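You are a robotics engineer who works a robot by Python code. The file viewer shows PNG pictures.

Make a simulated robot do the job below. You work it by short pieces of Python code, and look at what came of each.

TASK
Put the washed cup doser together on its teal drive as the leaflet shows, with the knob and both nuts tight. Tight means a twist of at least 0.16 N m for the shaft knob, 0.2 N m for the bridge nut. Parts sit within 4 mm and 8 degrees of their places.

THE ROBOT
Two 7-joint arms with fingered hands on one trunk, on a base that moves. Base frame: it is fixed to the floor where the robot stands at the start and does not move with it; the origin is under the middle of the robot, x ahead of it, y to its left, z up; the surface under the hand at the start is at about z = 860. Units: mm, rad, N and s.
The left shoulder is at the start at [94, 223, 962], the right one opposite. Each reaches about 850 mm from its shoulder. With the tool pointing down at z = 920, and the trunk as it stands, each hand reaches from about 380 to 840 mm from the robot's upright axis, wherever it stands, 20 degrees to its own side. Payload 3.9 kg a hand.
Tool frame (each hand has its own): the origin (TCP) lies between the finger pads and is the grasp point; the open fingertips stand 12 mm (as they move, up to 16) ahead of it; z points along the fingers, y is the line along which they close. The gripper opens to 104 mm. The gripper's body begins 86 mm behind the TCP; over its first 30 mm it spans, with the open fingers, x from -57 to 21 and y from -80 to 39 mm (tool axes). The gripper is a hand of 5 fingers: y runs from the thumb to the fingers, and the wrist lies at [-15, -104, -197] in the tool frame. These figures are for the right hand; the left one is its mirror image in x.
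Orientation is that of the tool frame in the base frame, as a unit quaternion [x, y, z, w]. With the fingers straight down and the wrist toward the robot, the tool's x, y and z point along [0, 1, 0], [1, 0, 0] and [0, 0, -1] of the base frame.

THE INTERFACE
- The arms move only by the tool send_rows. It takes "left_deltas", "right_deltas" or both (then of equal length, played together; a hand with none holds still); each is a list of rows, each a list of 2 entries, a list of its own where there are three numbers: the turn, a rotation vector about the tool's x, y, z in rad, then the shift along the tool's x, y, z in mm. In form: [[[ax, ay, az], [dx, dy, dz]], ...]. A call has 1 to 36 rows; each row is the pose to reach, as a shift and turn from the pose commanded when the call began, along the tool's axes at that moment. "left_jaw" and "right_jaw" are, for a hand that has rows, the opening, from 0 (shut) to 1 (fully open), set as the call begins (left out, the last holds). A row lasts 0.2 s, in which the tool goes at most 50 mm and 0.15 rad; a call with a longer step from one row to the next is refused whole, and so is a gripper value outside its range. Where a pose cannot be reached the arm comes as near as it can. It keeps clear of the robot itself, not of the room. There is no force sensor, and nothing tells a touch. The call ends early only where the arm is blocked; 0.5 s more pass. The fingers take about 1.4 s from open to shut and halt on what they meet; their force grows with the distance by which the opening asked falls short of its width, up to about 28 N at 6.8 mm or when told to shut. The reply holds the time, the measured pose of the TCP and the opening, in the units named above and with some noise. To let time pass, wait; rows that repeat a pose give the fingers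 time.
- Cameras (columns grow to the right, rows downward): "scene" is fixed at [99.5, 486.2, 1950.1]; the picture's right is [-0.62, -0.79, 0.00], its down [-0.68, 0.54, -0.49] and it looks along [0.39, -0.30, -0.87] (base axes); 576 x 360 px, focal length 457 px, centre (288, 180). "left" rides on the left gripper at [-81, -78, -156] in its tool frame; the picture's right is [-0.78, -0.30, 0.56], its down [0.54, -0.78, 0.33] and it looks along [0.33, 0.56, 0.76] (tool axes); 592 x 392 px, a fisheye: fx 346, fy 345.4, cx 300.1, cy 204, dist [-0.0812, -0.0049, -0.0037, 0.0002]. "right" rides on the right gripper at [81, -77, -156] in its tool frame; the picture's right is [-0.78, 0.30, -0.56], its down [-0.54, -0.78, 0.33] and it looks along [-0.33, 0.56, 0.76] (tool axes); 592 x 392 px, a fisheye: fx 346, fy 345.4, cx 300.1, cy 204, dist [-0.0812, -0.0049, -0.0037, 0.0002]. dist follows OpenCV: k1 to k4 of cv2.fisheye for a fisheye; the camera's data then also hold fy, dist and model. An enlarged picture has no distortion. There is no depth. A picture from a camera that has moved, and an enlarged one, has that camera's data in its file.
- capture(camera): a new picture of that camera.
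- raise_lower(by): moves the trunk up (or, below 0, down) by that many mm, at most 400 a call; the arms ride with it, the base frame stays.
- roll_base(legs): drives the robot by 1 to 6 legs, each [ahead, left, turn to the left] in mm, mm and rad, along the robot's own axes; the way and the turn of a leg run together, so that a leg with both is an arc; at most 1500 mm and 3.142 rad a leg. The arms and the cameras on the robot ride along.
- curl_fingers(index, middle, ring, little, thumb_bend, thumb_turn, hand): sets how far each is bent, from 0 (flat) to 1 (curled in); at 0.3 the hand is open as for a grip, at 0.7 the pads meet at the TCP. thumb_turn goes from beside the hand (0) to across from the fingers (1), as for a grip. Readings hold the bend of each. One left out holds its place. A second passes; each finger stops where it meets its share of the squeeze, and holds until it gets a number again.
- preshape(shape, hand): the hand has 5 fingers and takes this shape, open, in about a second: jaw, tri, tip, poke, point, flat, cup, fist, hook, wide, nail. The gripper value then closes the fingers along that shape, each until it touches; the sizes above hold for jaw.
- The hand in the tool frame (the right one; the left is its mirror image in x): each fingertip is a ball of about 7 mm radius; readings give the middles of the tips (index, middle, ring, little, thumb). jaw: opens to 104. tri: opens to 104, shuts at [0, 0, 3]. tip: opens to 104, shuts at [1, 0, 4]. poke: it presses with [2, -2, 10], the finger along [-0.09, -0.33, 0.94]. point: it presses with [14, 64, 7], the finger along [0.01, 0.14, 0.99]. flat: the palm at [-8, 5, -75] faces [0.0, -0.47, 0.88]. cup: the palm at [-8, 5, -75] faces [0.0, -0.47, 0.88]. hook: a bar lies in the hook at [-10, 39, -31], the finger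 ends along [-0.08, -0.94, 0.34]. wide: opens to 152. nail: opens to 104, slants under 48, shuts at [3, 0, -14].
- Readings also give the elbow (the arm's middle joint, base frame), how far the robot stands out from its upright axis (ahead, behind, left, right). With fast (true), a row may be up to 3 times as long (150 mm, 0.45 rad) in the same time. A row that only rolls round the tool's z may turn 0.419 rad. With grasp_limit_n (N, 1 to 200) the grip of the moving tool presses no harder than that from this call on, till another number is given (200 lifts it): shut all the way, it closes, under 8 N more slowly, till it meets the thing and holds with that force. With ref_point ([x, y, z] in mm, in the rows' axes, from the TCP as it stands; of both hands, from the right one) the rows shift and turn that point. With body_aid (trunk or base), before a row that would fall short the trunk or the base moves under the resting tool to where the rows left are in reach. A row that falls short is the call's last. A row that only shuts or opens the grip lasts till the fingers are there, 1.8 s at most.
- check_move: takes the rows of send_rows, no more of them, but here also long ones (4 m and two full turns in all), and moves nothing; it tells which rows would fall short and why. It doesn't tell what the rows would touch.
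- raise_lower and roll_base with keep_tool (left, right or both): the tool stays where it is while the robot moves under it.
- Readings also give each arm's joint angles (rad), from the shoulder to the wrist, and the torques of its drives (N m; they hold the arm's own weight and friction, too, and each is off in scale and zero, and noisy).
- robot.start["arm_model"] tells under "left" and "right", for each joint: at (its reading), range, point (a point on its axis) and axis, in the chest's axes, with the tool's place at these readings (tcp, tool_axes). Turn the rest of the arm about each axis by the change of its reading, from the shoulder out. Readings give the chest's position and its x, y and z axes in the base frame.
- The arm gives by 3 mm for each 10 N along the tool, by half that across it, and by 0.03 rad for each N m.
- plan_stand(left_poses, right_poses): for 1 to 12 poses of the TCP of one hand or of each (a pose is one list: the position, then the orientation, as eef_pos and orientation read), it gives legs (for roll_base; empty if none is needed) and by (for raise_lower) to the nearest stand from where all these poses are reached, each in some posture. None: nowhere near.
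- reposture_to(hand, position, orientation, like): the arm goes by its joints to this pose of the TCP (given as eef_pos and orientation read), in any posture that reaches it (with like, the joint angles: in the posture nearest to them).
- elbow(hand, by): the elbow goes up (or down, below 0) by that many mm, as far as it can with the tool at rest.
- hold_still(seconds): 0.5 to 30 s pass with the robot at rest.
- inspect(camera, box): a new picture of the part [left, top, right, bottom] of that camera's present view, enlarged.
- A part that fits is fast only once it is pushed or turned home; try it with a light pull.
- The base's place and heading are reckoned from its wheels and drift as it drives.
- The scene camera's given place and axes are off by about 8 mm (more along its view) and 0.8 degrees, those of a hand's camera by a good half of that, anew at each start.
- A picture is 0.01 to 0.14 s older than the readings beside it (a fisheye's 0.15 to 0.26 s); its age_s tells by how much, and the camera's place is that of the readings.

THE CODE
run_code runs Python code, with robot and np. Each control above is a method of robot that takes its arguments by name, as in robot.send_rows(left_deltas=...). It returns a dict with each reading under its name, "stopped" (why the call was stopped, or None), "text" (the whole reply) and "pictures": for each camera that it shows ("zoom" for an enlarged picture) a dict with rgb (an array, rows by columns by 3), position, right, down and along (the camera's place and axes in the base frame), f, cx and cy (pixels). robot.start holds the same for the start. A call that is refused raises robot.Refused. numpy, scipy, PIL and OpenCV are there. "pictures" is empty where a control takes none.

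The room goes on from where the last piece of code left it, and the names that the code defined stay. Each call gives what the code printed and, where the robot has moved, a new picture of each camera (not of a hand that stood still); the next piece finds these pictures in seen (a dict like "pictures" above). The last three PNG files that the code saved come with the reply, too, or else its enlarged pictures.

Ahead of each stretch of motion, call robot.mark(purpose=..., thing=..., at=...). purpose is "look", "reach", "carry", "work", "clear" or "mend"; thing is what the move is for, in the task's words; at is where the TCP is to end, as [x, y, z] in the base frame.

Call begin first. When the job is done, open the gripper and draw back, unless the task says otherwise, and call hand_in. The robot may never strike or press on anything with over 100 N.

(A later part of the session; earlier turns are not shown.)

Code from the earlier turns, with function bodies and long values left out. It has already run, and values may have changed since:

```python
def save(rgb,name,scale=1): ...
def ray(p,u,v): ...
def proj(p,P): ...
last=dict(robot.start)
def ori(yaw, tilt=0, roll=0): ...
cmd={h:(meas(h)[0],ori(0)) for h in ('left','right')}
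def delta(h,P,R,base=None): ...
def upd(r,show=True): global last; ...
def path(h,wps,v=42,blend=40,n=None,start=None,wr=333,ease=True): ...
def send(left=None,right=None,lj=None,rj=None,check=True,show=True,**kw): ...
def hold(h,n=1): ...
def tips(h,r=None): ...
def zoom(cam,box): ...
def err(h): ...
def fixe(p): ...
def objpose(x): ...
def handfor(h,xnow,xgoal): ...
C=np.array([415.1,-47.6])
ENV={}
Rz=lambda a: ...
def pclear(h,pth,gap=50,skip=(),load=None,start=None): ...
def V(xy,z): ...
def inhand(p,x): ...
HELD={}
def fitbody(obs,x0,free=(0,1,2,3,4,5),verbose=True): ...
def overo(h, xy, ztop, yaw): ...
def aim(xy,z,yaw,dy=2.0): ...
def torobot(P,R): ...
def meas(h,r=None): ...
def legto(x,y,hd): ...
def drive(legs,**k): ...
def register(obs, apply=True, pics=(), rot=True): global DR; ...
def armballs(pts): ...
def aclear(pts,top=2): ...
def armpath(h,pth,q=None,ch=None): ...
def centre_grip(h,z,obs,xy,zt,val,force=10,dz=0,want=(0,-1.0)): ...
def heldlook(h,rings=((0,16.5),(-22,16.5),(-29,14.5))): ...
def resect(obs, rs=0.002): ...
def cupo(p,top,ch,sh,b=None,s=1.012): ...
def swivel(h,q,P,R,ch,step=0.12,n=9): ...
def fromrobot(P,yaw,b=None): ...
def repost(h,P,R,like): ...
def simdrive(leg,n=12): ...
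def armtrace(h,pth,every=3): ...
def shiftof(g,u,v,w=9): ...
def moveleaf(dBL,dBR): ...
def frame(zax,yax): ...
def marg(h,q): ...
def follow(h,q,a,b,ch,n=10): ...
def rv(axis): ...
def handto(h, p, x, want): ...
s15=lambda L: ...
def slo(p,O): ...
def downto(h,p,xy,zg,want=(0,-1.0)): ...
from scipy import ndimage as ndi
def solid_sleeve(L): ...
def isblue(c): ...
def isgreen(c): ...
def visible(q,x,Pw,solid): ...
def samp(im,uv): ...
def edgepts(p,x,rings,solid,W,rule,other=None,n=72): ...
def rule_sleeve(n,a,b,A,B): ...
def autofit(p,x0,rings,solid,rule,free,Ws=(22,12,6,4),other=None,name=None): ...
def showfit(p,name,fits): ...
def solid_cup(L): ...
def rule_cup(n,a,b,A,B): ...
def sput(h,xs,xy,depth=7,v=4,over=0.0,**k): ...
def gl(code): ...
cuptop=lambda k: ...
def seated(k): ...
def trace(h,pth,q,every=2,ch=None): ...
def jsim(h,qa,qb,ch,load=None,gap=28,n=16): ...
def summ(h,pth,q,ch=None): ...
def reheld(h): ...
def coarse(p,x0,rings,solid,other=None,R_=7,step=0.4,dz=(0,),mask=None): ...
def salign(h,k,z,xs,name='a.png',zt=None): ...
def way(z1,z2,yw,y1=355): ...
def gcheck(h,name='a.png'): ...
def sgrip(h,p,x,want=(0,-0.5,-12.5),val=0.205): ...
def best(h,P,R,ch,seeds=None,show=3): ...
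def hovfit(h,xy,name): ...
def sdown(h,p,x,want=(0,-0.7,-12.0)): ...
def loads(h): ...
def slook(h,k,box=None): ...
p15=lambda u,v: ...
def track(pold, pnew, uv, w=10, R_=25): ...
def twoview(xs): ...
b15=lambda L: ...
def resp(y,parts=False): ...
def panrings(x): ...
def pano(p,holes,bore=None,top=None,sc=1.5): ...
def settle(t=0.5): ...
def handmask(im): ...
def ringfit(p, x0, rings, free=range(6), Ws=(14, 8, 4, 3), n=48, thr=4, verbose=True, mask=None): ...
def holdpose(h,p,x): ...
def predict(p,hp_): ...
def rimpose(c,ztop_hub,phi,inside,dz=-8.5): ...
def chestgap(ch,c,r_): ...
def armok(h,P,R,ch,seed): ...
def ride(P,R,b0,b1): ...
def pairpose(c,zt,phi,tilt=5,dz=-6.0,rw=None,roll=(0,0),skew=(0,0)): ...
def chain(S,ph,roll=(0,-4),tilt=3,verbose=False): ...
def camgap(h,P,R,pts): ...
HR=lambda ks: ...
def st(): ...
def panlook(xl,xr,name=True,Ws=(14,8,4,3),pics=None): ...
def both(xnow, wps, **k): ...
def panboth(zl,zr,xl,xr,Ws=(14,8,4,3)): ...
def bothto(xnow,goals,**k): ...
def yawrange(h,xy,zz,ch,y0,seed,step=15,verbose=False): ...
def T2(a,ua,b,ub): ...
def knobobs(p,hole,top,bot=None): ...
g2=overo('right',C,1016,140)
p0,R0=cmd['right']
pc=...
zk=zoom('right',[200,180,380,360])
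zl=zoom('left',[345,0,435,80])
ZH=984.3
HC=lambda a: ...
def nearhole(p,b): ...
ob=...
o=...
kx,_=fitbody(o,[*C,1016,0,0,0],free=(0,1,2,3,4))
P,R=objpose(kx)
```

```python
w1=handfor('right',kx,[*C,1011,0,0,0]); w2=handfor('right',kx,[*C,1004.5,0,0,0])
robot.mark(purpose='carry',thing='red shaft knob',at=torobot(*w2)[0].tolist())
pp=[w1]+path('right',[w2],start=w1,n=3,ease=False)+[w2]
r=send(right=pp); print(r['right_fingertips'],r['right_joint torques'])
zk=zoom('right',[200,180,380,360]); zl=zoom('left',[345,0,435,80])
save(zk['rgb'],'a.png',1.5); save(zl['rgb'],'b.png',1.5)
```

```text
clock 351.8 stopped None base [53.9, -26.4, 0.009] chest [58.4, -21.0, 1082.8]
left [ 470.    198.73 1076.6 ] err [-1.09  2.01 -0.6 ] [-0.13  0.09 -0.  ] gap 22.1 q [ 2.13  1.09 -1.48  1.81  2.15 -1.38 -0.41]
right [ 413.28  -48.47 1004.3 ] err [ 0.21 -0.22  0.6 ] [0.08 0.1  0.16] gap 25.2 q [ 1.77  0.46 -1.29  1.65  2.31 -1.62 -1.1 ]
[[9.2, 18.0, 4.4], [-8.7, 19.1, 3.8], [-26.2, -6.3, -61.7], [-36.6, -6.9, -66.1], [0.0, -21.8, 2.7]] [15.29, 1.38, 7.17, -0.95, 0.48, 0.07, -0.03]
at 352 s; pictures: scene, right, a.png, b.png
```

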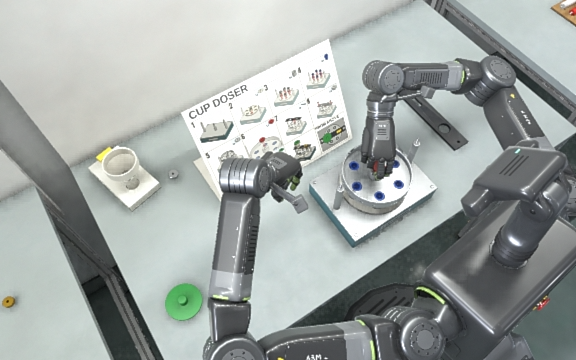

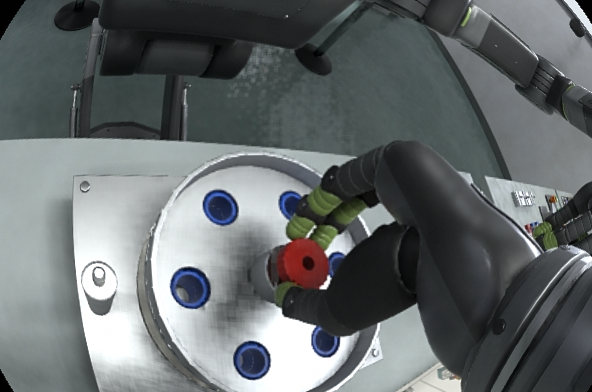

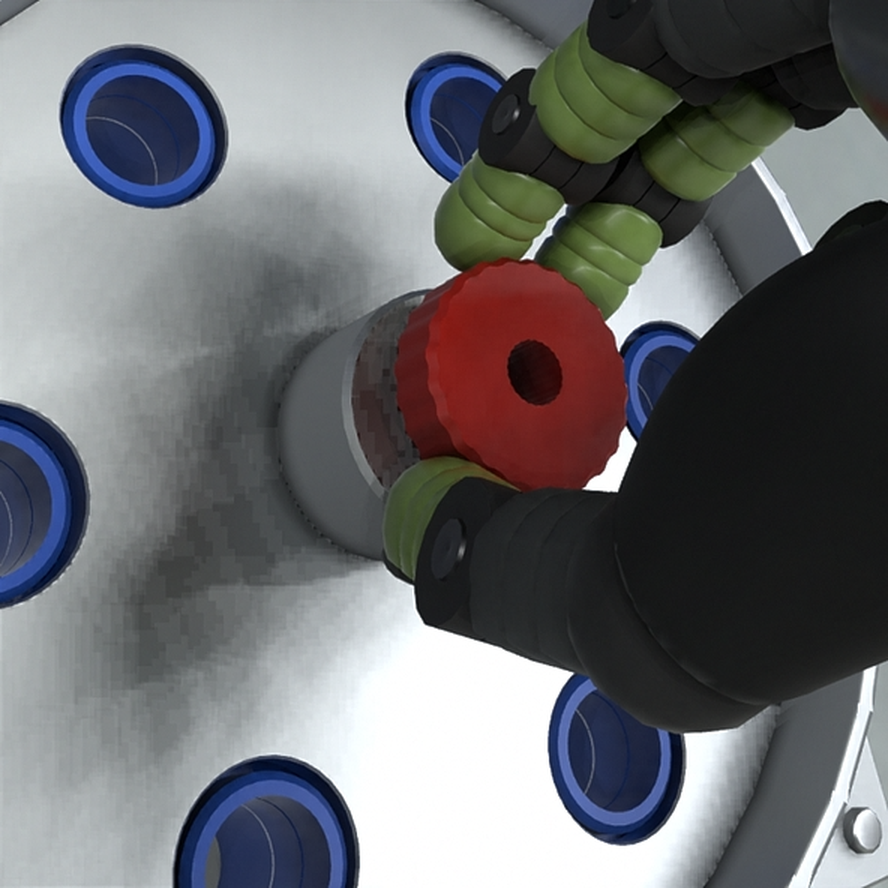

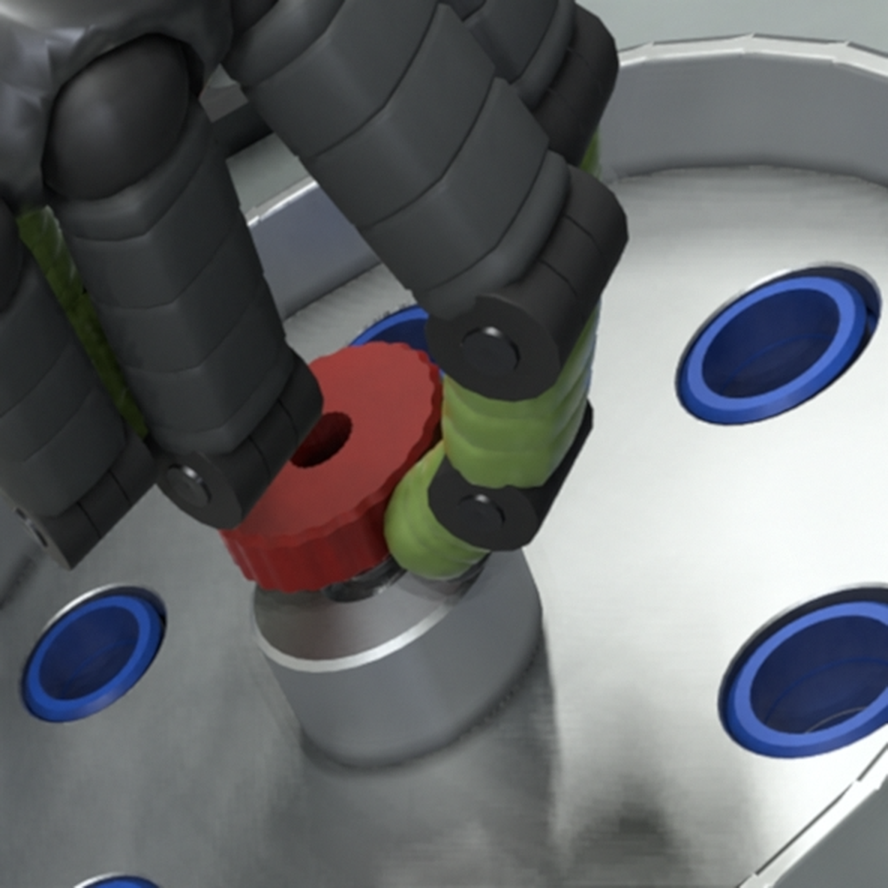

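```python
def axisz(p,u,v,xy):
    o,d=ray(fixe(p),*p15(u,v)); t=(np.array(xy)-o[:2])@d[:2]/(d[:2]@d[:2]); P=o+t*d; return P.round(1)
ob=[(zl,(nearhole(zl,b),13.16),b15(b)) for b in ([21,167,585,724],[674,882,265,427])]+[(zl,(nearhole(zl,[718,940,585,760]),13.16),b15([718,None,None,760])),(zl,(V(C,ZH-0.7),17.85),s15([(251,603),(262,650),(300,672),(350,670),(420,639)]))]
resect(ob); zl_ref=zl
print(axisz(zl,321,438,C),axisz(zk,535,372,C))
def twist(h,xy,ang,dz=0,step=8.4,start=None,ease=True,n=None):
    p0,R0=start or cmd[h]; c=V(xy,0)
    def prof(n):
        w=np.ones(n)
        if ease and n>3: w[0]=0.5; w[-1]=0.5
        return w
    if n is None:
        n=1
        while abs(ang)/prof(n).sum()>step: n+=1
    s=np.cumsum(prof(n))/prof(n).sum()
    return [(c+Rz(ang*t).apply(p0-c)+[0,0,dz*t],Rz(ang*t)*R0) for t in s]
kc=(meas('right')[0]+meas('right')[1].apply([-0.6,-1.5,-2.7])); print(kc)
pp=twist('right',C,-215,-2.0); print(len(pp),summ('right',pp,last['right_joint angles']))
print(robot.check_move(right_deltas=[delta('right',*x) for x in pp])['text'])
```

```text
camera offset [ 0.25 -0.53  0.69] [ 0.03 -0.02  0.03] [[-1, 0, 1, 1], [1, -1, 0, 0], [1, 0, 0, 0], [0, 0, 0, 1, 1]]
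[ 414.5  -47.7 1006. ] [ 413.5  -47.8 1003.9]
[ 414.94  -48.98 1006.93]
27 (array([ 2.35,  0.05, -1.82,  1.79,  1.99, -1.92,  2.88]), array([ 352., -238., 1273.]), 0, (105, 'studR', 0), np.float64(1.92))
right hand would fall short: row 23, 24, 25, 26, 27 (row 23: joint 6, 7 at its end (1 is at the shoulder); short by 1.0 mm and 1.03 rad; another posture of the arm reaches the last pose; with body_aid the robot looks for a place from which the rows are in reach)
right fingertips at the last pose, as now bent (base frame): [[440.0, -65.0, 999.0], [422.0, -71.0, 999.0], [398.0, -49.0, 1063.0], [386.0, -52.0, 1068.0], [420.0, -29.0, 999.0]]
at 352 s; pictures: scene
```

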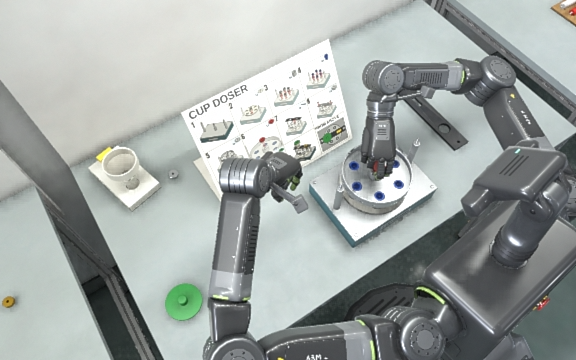

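```python
def deltas(h,P):
    out=[]; prev=np.zeros(3)
    for x in P:
        a,d=delta(h,*x); a=np.array(a); n=np.linalg.norm(a)
        if n>1e-6:
            b=a*(1-2*np.pi/n)
            if np.linalg.norm(b-prev)<np.linalg.norm(a-prev): a=b
        prev=a; out.append([a.tolist(),d])
    return out
def send(left=None,right=None,lj=None,rj=None,check=True,show=True,**kw):
    P={h:list(p) for h,p in (('left',left),('right',right)) if p is not None}
    n=max(len(p) for p in P.values())
    for h in P: P[h]+=[P[h][-1]]*(n-len(P[h]))
    assert n<=36,n
    a={h+'_deltas':deltas(h,P[h]) for h in P}
    if check:
        t=robot.check_move(**a)['text']
        if 'fall short' in t: print(t); raise Exception('not sent')
    if lj is not None: a['left_jaw']=float(lj)
    if rj is not None: a['right_jaw']=float(rj)
    r=robot.send_rows(**a,**kw)
    for h in P: cmd[h]=(np.array(P[h][-1][0],float),P[h][-1][1])
    upd(r,show)
    if r['stopped'] or 'short' in r['text']: print('!!',r['text'])
    return r
pp=twist('right',C,-210,-2.0)
robot.mark(purpose='work',thing='red shaft knob',at=torobot(*pp[-1])[0].tolist())
r=send(right=pp+pp[-1:]); print(r['right_fingertips'],r['right_joint torques'])
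zk=zoom('right',[200,180,380,360]); zl=zoom('left',[345,0,435,80])
save(zk['rgb'],'a.png',1.5); save(zl['rgb'],'b.png',1.5)
```

```text
clock 357.7 stopped None base [53.9, -26.4, 0.009] chest [59.8, -20.5, 1082.3]
left [ 469.8   198.43 1076.9 ] err [-1.29  1.71 -0.3 ] [0. 0. 0.] gap 22.1 q [ 2.1   1.08 -1.44  1.8   2.14 -1.4  -0.39]
right [ 415.98  -49.09 1003.9 ] err [-1.2  -1.04  2.2 ] [ 0.13 -0.19 -0.27] gap 25.8 q [ 2.54  0.02 -1.95  1.85  2.07 -1.74  2.75]
[[8.1, 16.9, 2.7], [-9.3, 17.0, 2.4], [-25.4, -6.4, -63.4], [-37.6, -7.0, -67.6], [0.0, -23.9, 3.2]] [11.09, 4.34, 3.4, -4.23, -0.77, -0.75, -0.05]
at 358 s; pictures: scene, right, a.png, b.png
```

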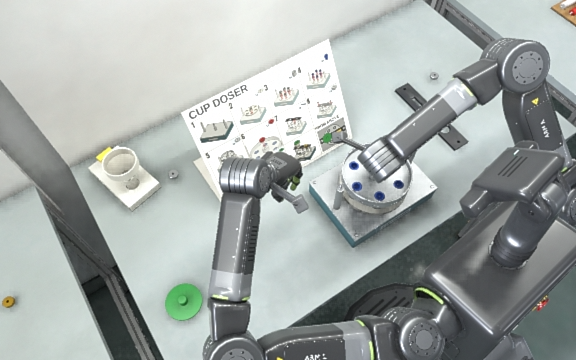

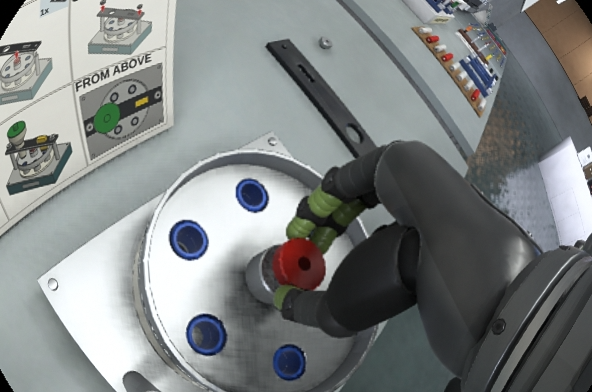

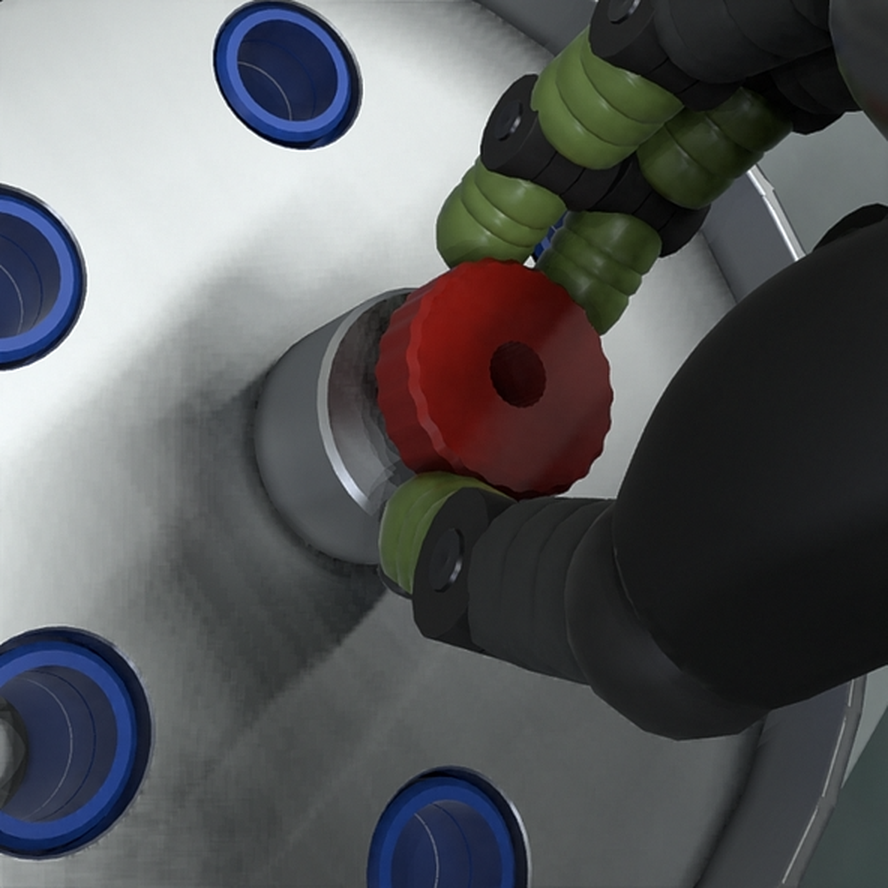

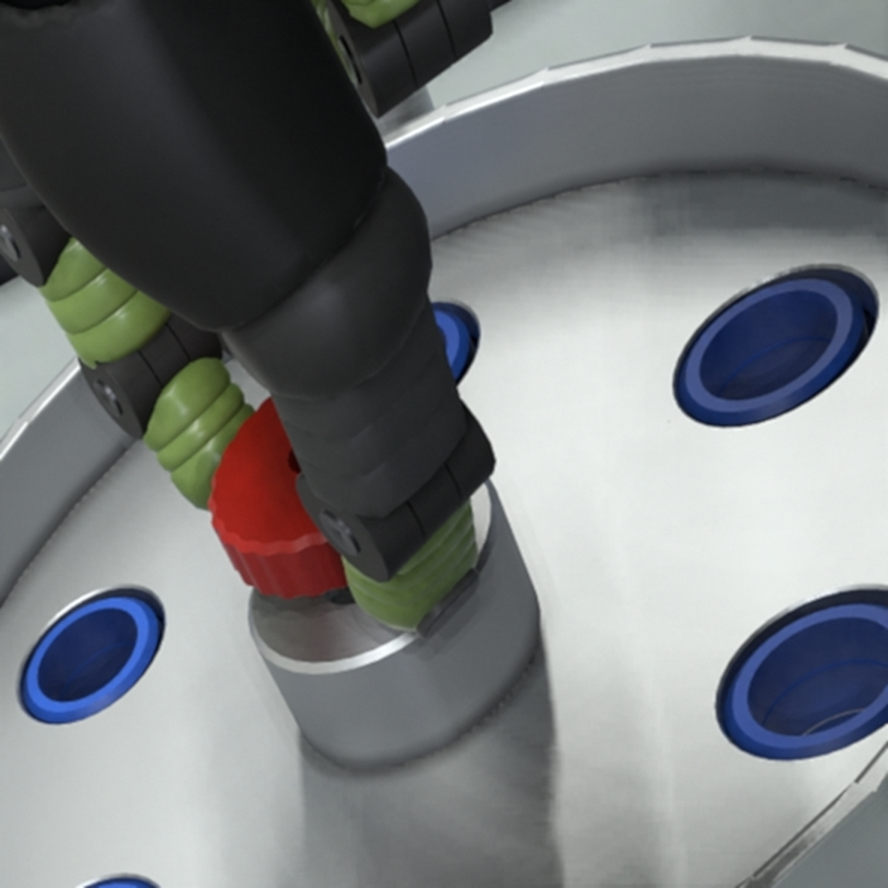

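```python
ob=[(zl,(nearhole(zl,b),13.16),b15(b)) for b in ([18,165,586,724],[672,880,265,427])]+[(zl,(nearhole(zl,[715,940,585,760]),13.16),b15([715,None,None,760])),(zl,(V(C,ZH-0.7),17.85),s15([(249,603),(260,650),(300,672),(350,670),(400,650)]))]
resect(ob)
ob=[(zk,(nearhole(zk,[212,363,0,149]),13.16),b15([212,363,None,149])),(zk,(nearhole(zk,[366,528,766,950]),13.16),b15([366,528,766,None])),(zk,(nearhole(zk,[-80,154,626,860]),13.16),b15([None,154,626,860])),(zk,(nearhole(zk,[-100,88,184,370]),13.16),b15([None,88,184,370])),(zk,(V(C,ZH-0.7),17.85),s15([(317,400),(326,345),(355,308),(400,289),(330,462),(360,507)]))]
resect(ob)
o=knobobs(zk,[490,546,341,408],[(408,355),(415,315),(438,280),(485,259),(535,268),(580,305),(603,355),(612,410),(600,458),(570,488),(414,402),(435,447)],[(375,378),(379,342),(395,316),(379,420),(398,452)])
o+=[(zl,(0,0,-1),15.8,s15([(268,400),(240,428),(216,465),(208,500),(214,530),(240,551),(280,554),(320,546)])),(zl,(0,0,-9.3),15.8,s15([(245,583),(270,597),(305,597),(340,588)]))]
kx,_=fitbody(o,[*C,1005,0,0,0],free=(0,1,2,3,4)); P,R=objpose(kx); print('boss centre',P+R.apply([0,0,-13.8]),C)
```

```text
camera offset [ 0.27 -0.34  0.29] [ 0.02 -0.01  0.03] [[0, 0, 0, 1], [1, -2, 0, 0], [1, 0, 0, 0], [0, 0, 0, 1, 1]]
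camera offset [0.66 0.8  1.33] [ 0.06 -0.01  0.09] [[0, -2, 0, 0], [0, 0, 0, 0], [0, -1, 1, -2], [0, -2, 0, 0], [0, 2, 1, 0, 1, 1]]
fit [ 415.03  -47.63 1005.11   -0.63    0.92    0.  ] res [[-1, -1, 1, 0], [-1, 0, 1, 1, 1, 1, -1, 0, 2, 1, -1, 0], [0, 1, -1, 2, -1], [-1, 0, 1, 0, 0, 0, 0, 2], [1, 1, 0, 0]]
boss centre [414.81 -47.78 991.31] [415.1 -47.6]
at 358 s; pictures: none, as the robot has not moved
```

```python
def rollrows(h,P,y0,y1,step=23.5,dz=0,xy=None,dy=0):
    n=int(np.ceil(abs(y1-y0)/step))+1; w=np.ones(n); w[0]=w[-1]=0.5; s=np.cumsum(w)/w.sum()
    return [(np.array(P,float)+[0,0,dz*t]+ori(y0+(y1-y0)*t).apply([0,dy,0]),ori(y0+(y1-y0)*t)) for t in s]
CK=C-[0.9,0.5]
w=aim(CK,1004.0,-70,1.2)
pp=[cmd['right'],w,w]+rollrows('right',V(CK,1004.0),-70,135,dy=1.2)
try:
    r=send(right=pp,rj=0.44)
except robot.Refused as e: print('refused',e)
zk=zoom('right',[200,180,380,360]); zl=zoom('left',[345,0,435,80])
save(zk['rgb'],'a.png',1.5); save(zl['rgb'],'b.png',1.5)
```

```text
clock 361.8 stopped None base [53.8, -26.4, 0.009] chest [59.9, -22.6, 1083.0]
left [ 469.9   198.33 1076.4 ] err [-1.19  1.61 -0.8 ] [-0.02  0.11 -0.11] gap 22.1 q [ 2.1   1.08 -1.44  1.81  2.14 -1.39 -0.4 ]
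right [ 410.59  -47.86 1005.3 ] err [-2.76 -0.61  1.3 ] [0.42 0.17 0.49] gap 44.7 q [ 1.78  0.49 -1.28  1.71  2.26 -1.56 -1.02]
at 362 s; pictures: scene, right, a.png, b.png
```

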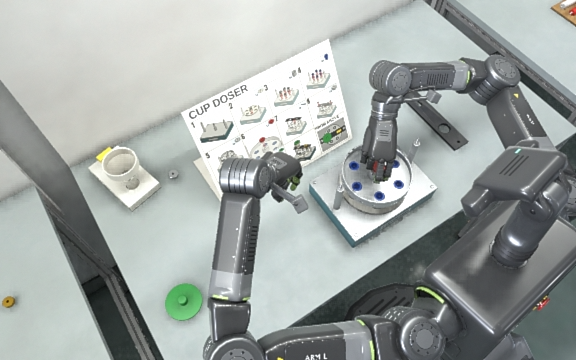

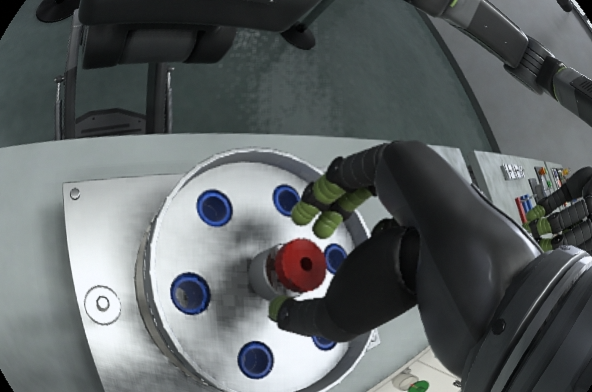

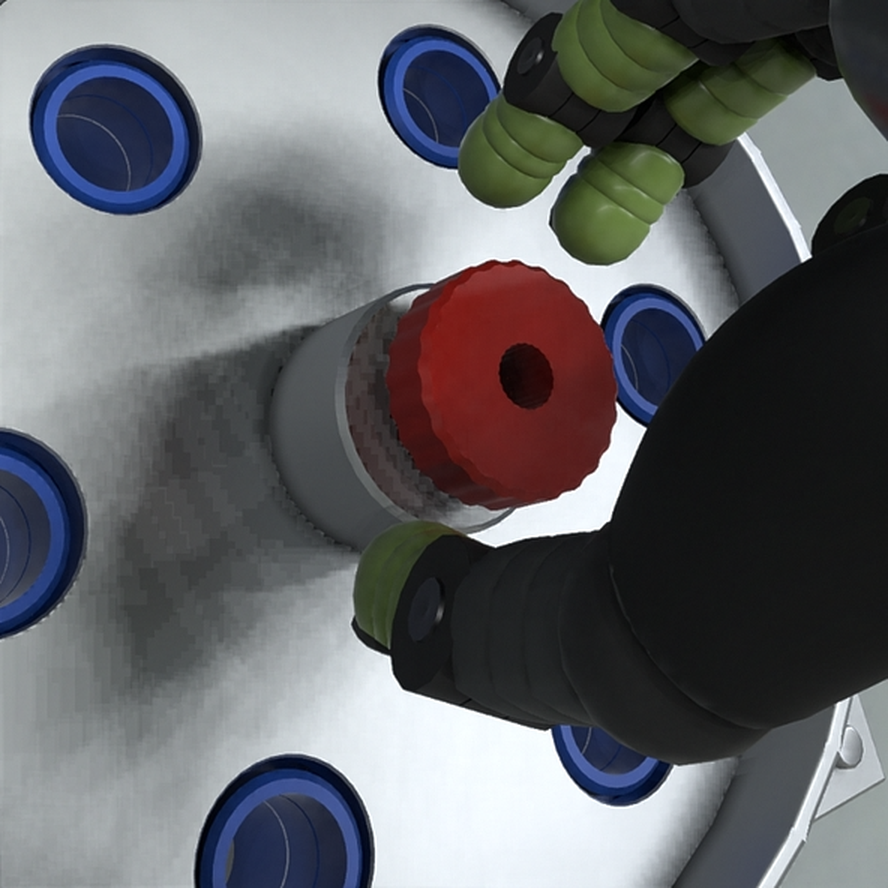

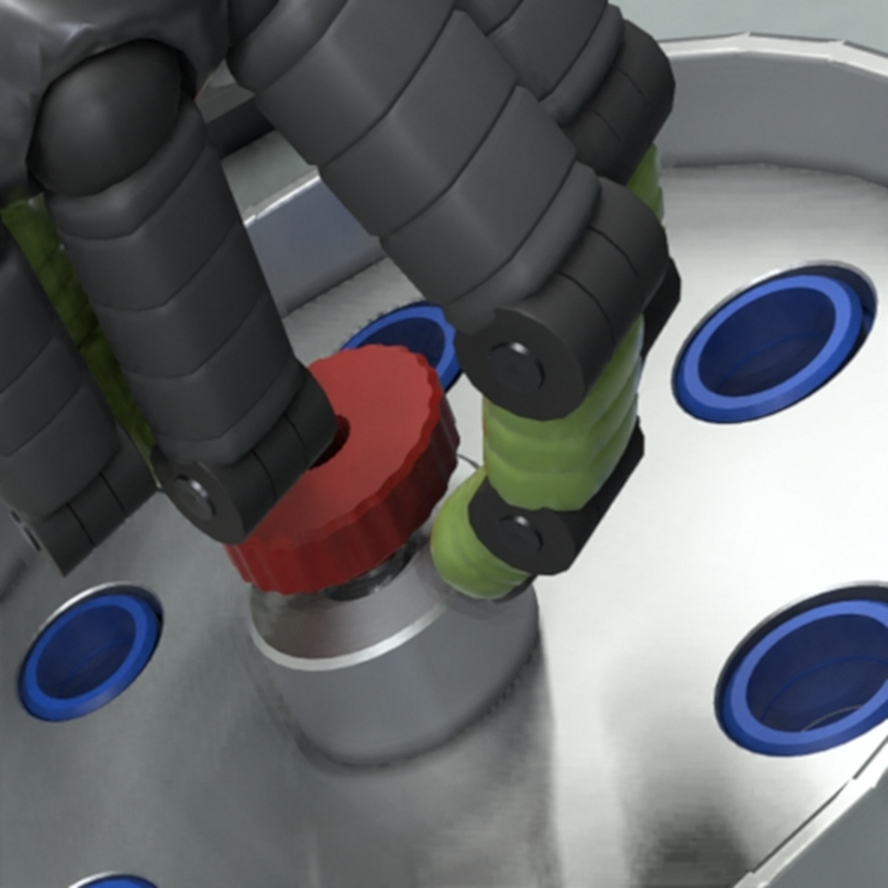

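```python
def isred(im): im=im.astype(float); return (im[...,0]>1.7*im[...,1])&(im[...,0]>1.7*im[...,2])&(im[...,0]>45)
def knobz(p):
    # lowest red edge against the lowest blue edge of the sleeve at the picture's left, in mm of height
    m=ndi.binary_opening(isred(p['rgb']),iterations=2); v=np.sort(np.where(m)[0])[-60:].mean()
    b=ndi.binary_opening(isblue(p['rgb'].astype(float))[350:520,:140],iterations=1); vb=np.sort(np.where(b)[0])[-60:].mean()+350
    return (vb-v)
k1=knobz(zl); k0=knobz(zl_ref); print(k0,k1)
w=aim(CK+[1.2,0],1003.0,135,1.2)
r=send(right=[w]*3,rj=0.225,grasp_limit_n=10,show=False,check=False); print(r['right_finger_gap'],err('right'))
pp=rollrows('right',V(CK+[0.6,0.4],1003.0),135,-65,step=20,dz=-0.7,dy=1.2)
r=send(right=pp,show=False); print(r['right_finger_gap'],err('right'),r['right_fingertips'],r['right_joint torques'])
r=send(right=hold('right',3),rj=0.5,check=False); print(r['right_fingertips'])
zk=zoom('right',[200,180,380,360]); zl=zoom('left',[345,0,435,80]); print(knobz(zl))
save(zk['rgb'],'a.png',1.5); save(zl['rgb'],'b.png',1.5)
```

```text
86.26666666666671 84.5666666666666
26.0 [-1.17 -1.12  2.2 ]
26.1 [-0.63 -0.79  1.7 ] [[9.5, 17.9, 3.0], [-8.6, 17.2, 2.7], [-24.4, -3.6, -65.2], [-37.3, -4.4, -70.7], [-1.2, -23.1, 2.8]] [11.91, 4.19, 2.46, -3.0, -0.43, -1.72, -0.08]
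clock 367.3 stopped None base [53.9, -26.4, 0.009] chest [59.7, -22.0, 1081.4]
left [ 469.9   198.53 1076.7 ] err [-1.19  1.81 -0.5 ] [-0.02  0.11 -0.  ] gap 22.1 q [ 2.1   1.08 -1.44  1.8   2.14 -1.4  -0.39]
right [ 415.28  -49.99 1003.  ] err [-0.03 -1.2   0.7 ] [ 0.25 -0.06  0.35] gap 51.7 q [ 2.49  0.07 -1.9   1.88  2.01 -1.75  2.68]
[[9.6, 31.6, 3.6], [-9.3, 33.5, 4.6], [-25.0, -6.5, -56.1], [-36.3, -7.8, -62.1], [-0.6, -34.2, 2.2]]
80.88333333333333
at 367 s; pictures: scene, right, a.png, b.png
```

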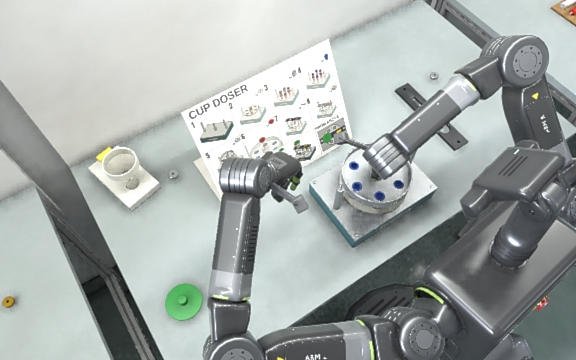

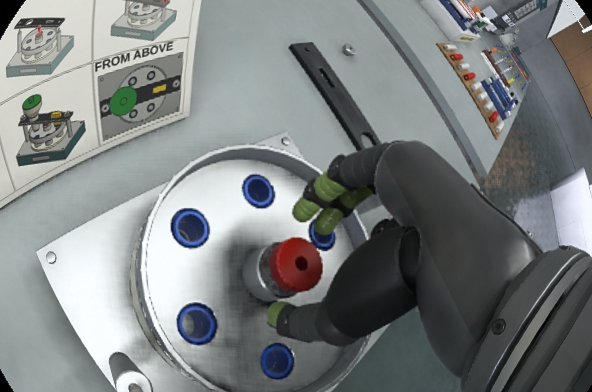

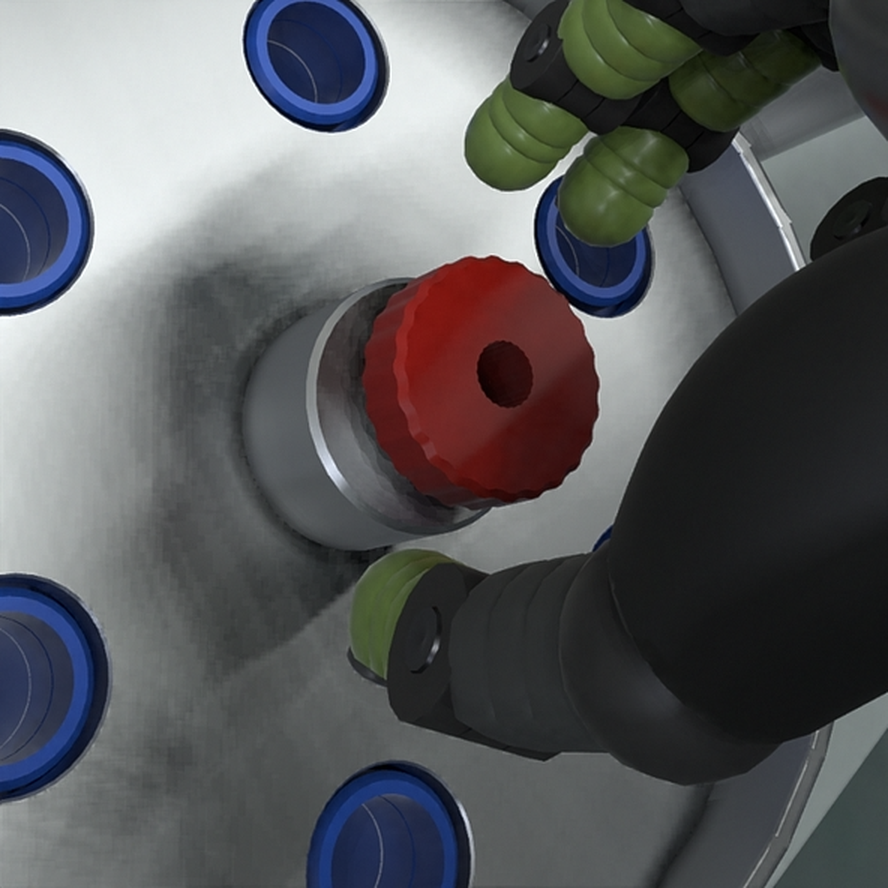

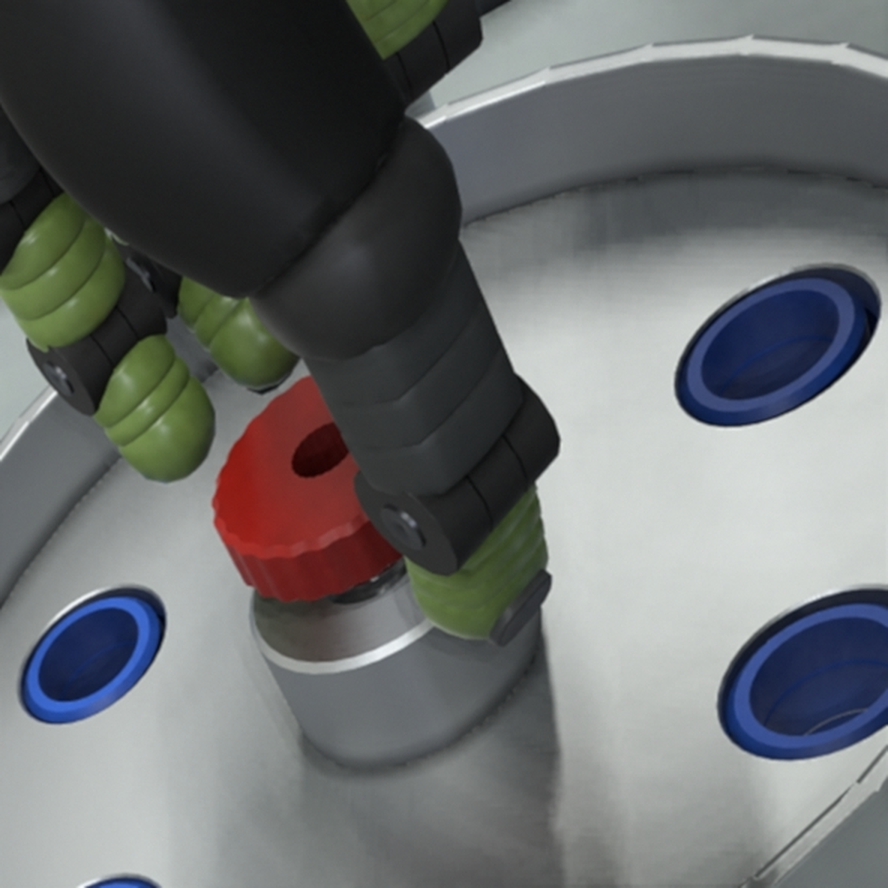

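```python
def orbit(h,xy,rad,z0,z1,turns,yaw0,yaw1,tip,step=30,a0=None,nyaw=None):
    # the tip (tool coordinates) circles clockwise round xy; spirals in on the first two rows
    P=cmd[h][0]+cmd[h][1].apply(tip); d=P[:2]-xy; a=np.degrees(np.arctan2(d[1],d[0])); r0=np.linalg.norm(d); n=int(round(turns*360/step)); out=[]
    for i in range(n+1):
        t=i/n; ang=np.radians(a-step*(i+0.5)); rr=rad+(r0-rad)*max(0,1-(i+1)/2); s=min(1,(i+1)/(nyaw or n)); R=ori(yaw0+(yaw1-yaw0)*s)
        zz=z0+(z1-z0)*t; zz+=(P[2]-z0)*max(0,1-(i+1)/2)
        out.append((V(np.array(xy)+rr*np.array([np.cos(ang),np.sin(ang)]),zz)-R.apply(tip),R))
    return out
TH=np.array(last['right_fingertips'][4])
pp=orbit('right',C-[0.3,0.2],20.0,997.5,995.3,2.5,-65,40,TH,nyaw=24)
pclear('right',pp,52,skip=('shaft','panhub')); print(summ('right',pp,last['right_joint angles']))
robot.mark(purpose='work',thing='red shaft knob',at=torobot(*pp[-1])[0].tolist())
r=send(right=pp); print(r['right_fingertips'],np.linalg.norm(tips('right')[4,:2]-C))
zk=zoom('right',[200,200,380,380]); zl=zoom('left',[345,0,435,80]); print(knobz(zl))
save(zk['rgb'],'a.png',1.5); save(zl['rgb'],'b.png',1.5)
```

```text
right 31 rows, clear [(4.5, 'pan', 30), (23.7, 's0', 30), (25.2, 's5', 9), (27.2, 's1', 23)]
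(array([ 2.28,  0.63, -1.77,  2.17,  1.52, -1.01,  0.94]), array([ 324., -421., 1223.]), 0, (122, 'studR', 29), np.float64(1.74))
clock 374.0 stopped None base [53.8, -26.4, 0.009] chest [58.7, -22.3, 1082.5]
left [ 469.8   198.23 1076.5 ] err [-1.29  1.51 -0.7 ] [-0.02  0.11 -0.11] gap 22.1 q [ 2.13  1.08 -1.48  1.8   2.15 -1.38 -0.41]
right [444.29 -47.14 999.3 ] err [-0.13 -2.15  1.8 ] [0.2  0.16 0.3 ] gap 52.0 q [ 2.27  0.65 -1.77  2.17  1.53 -1.01  0.93]
[[9.6, 31.6, 3.6], [-9.3, 33.5, 4.6], [-25.0, -7.2, -54.8], [-36.3, -7.8, -62.1], [-0.6, -34.2, 2.2]] 22.386118406609125
78.66666666666663
at 374 s; pictures: scene, right, a.png, b.png
```

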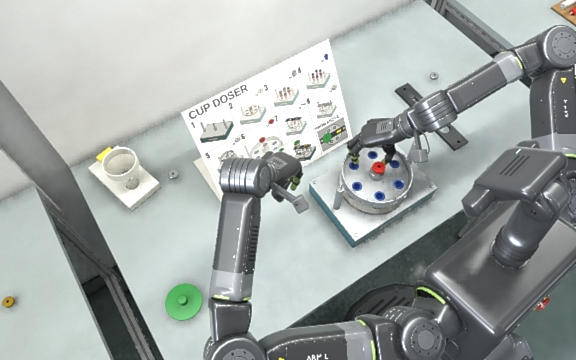

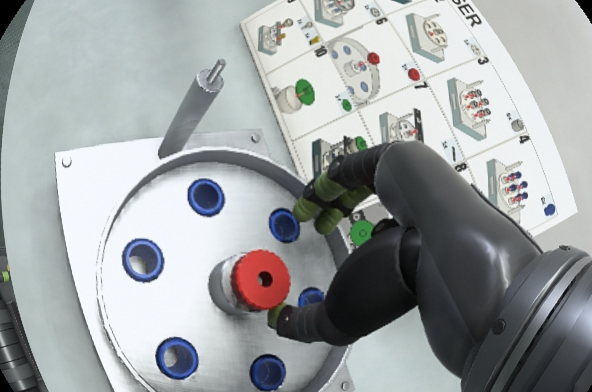

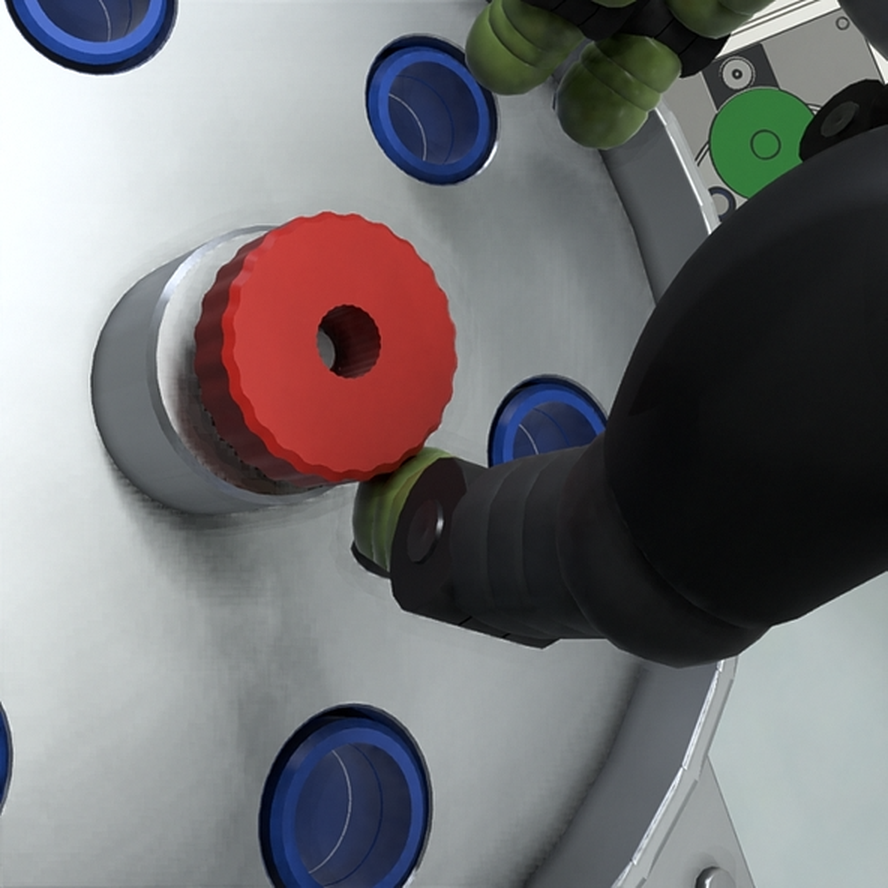

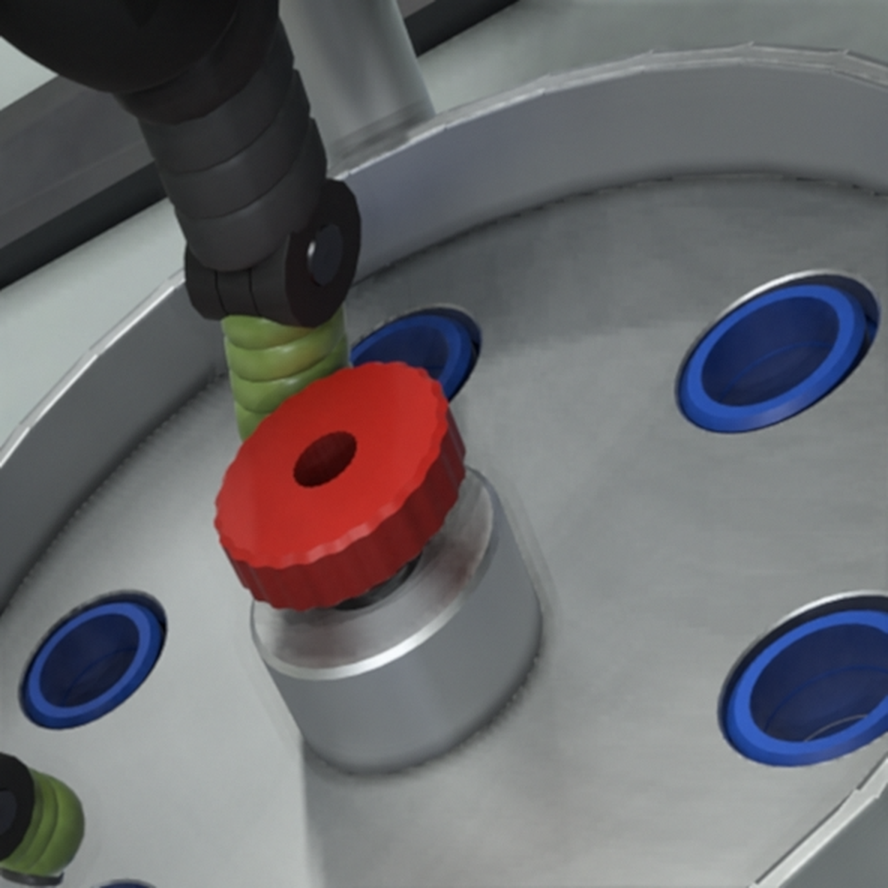

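```python
ENV['pan']=('cyl',C,88,954,979)
pp=orbit('right',C-[0,0],17.3,994.8,993.0,2.0,40,40,TH)
r=send(right=pp); print(r['right_fingertips'],np.linalg.norm(tips('right')[4,:2]-C),tips('right')[4])
zk=zoom('right',[200,200,380,380]); zl=zoom('left',[345,0,435,80]); print(knobz(zl))
save(zk['rgb'],'a.png',1.5); save(zl['rgb'],'b.png',1.5)
```

```text
clock 379.7 stopped None base [53.8, -26.4, 0.009] chest [60.4, -23.6, 1079.7]
left [ 470.39  197.02 1076.9 ] err [-0.7  0.3 -0.3] [0. 0. 0.] gap 22.1 q [ 2.14  1.08 -1.48  1.8   2.16 -1.39 -0.4 ]
right [439.11 -44.51 996.2 ] err [-0.3  -2.12  1.  ] [0.2  0.16 0.3 ] gap 53.5 q [ 2.29  0.64 -1.77  2.19  1.53 -1.01  0.95]
[[9.6, 31.6, 3.6], [-9.3, 33.5, 4.6], [-25.0, -7.2, -54.8], [-36.3, -7.8, -62.1], [-1.0, -36.1, 3.4]] 21.211511116004854 [412.21 -68.61 992.79]
73.5
at 380 s; pictures: scene, right, a.png, b.png
```

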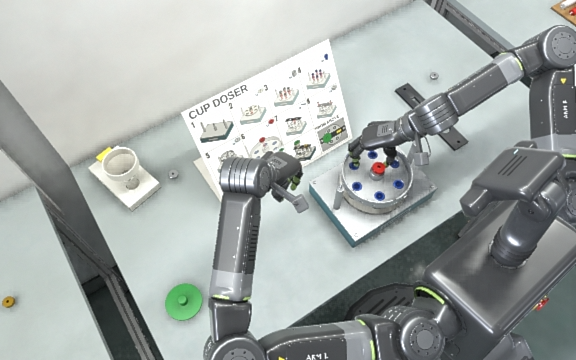

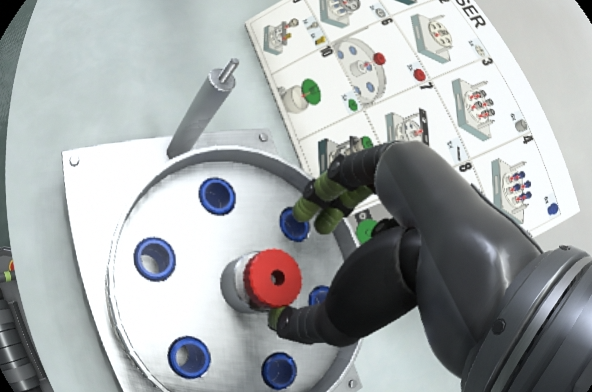

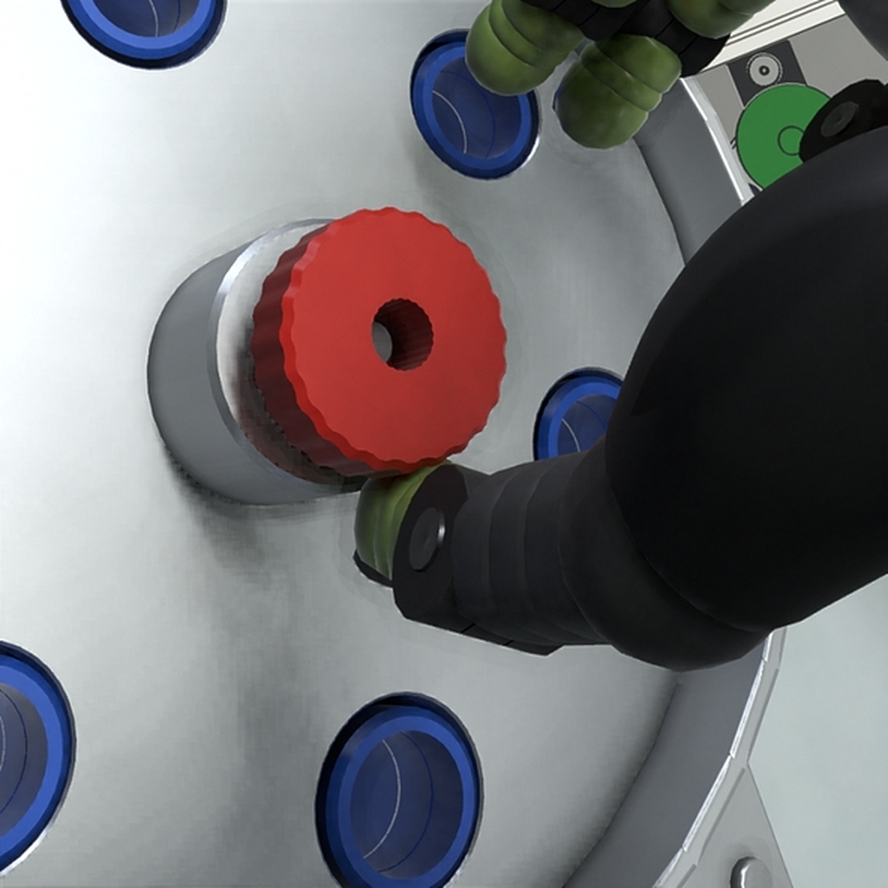

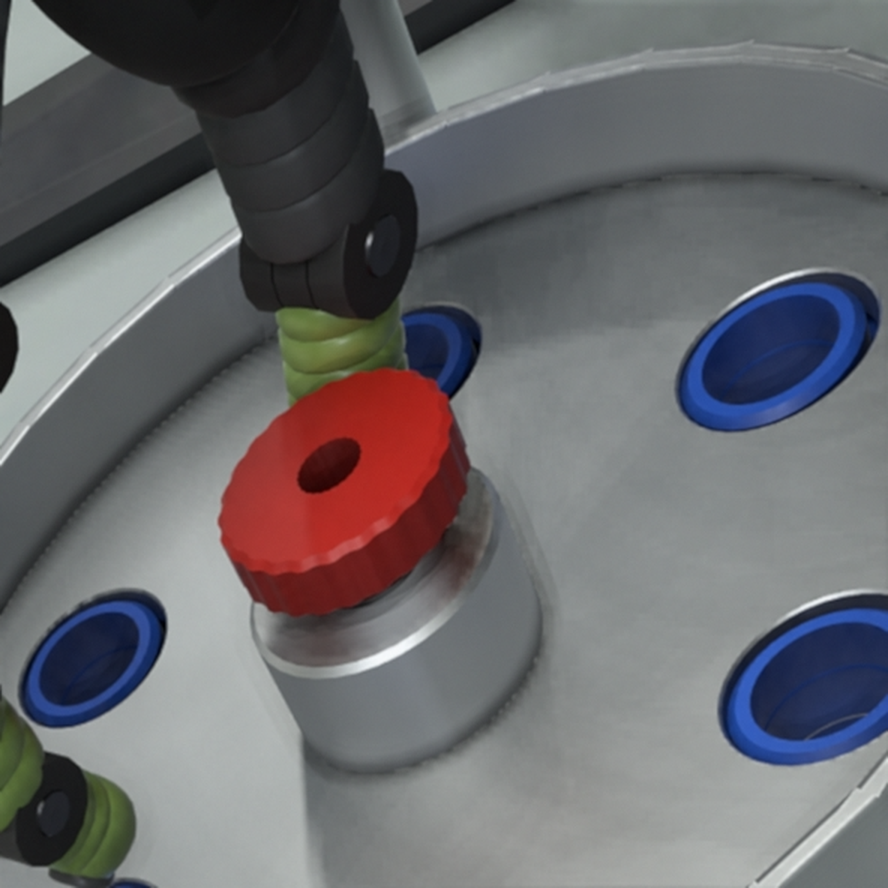

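```python
pp=orbit('right',C,17.0,993.8,992.6,2.5,40,40,TH)
r=send(right=pp); print(r['right_fingertips'],np.linalg.norm(tips('right')[4,:2]-C),tips('right')[4])
zk=zoom('right',[180,200,380,392]); zl=zoom('left',[345,0,435,80]); print(knobz(zl))
save(zk['rgb'],'a.png',1.5); save(zl['rgb'],'b.png',1.5)
```

```text
clock 386.4 stopped None base [53.9, -26.3, 0.009] chest [58.4, -21.6, 1082.9]
left [ 471.    198.72 1076.8 ] err [-0.09  2.   -0.4 ] [-0.02  0.11 -0.  ] gap 22.1 q [ 2.13  1.08 -1.48  1.8   2.15 -1.38 -0.41]
right [446.4   -8.15 998.7 ] err [-0.32  1.03  3.9 ] [0.15 0.31 0.05] gap 46.9 q [ 2.25  0.53 -1.75  2.11  1.5  -1.02  1.01]
[[9.6, 31.6, 3.6], [-9.3, 33.5, 4.6], [-25.0, -7.2, -54.8], [-36.3, -7.8, -62.1], [2.9, -25.6, 1.6]] 27.050303161324987 [424.93 -22.4  997.18]
84.11666666666667
at 386 s; pictures: scene, right, a.png, b.png
```

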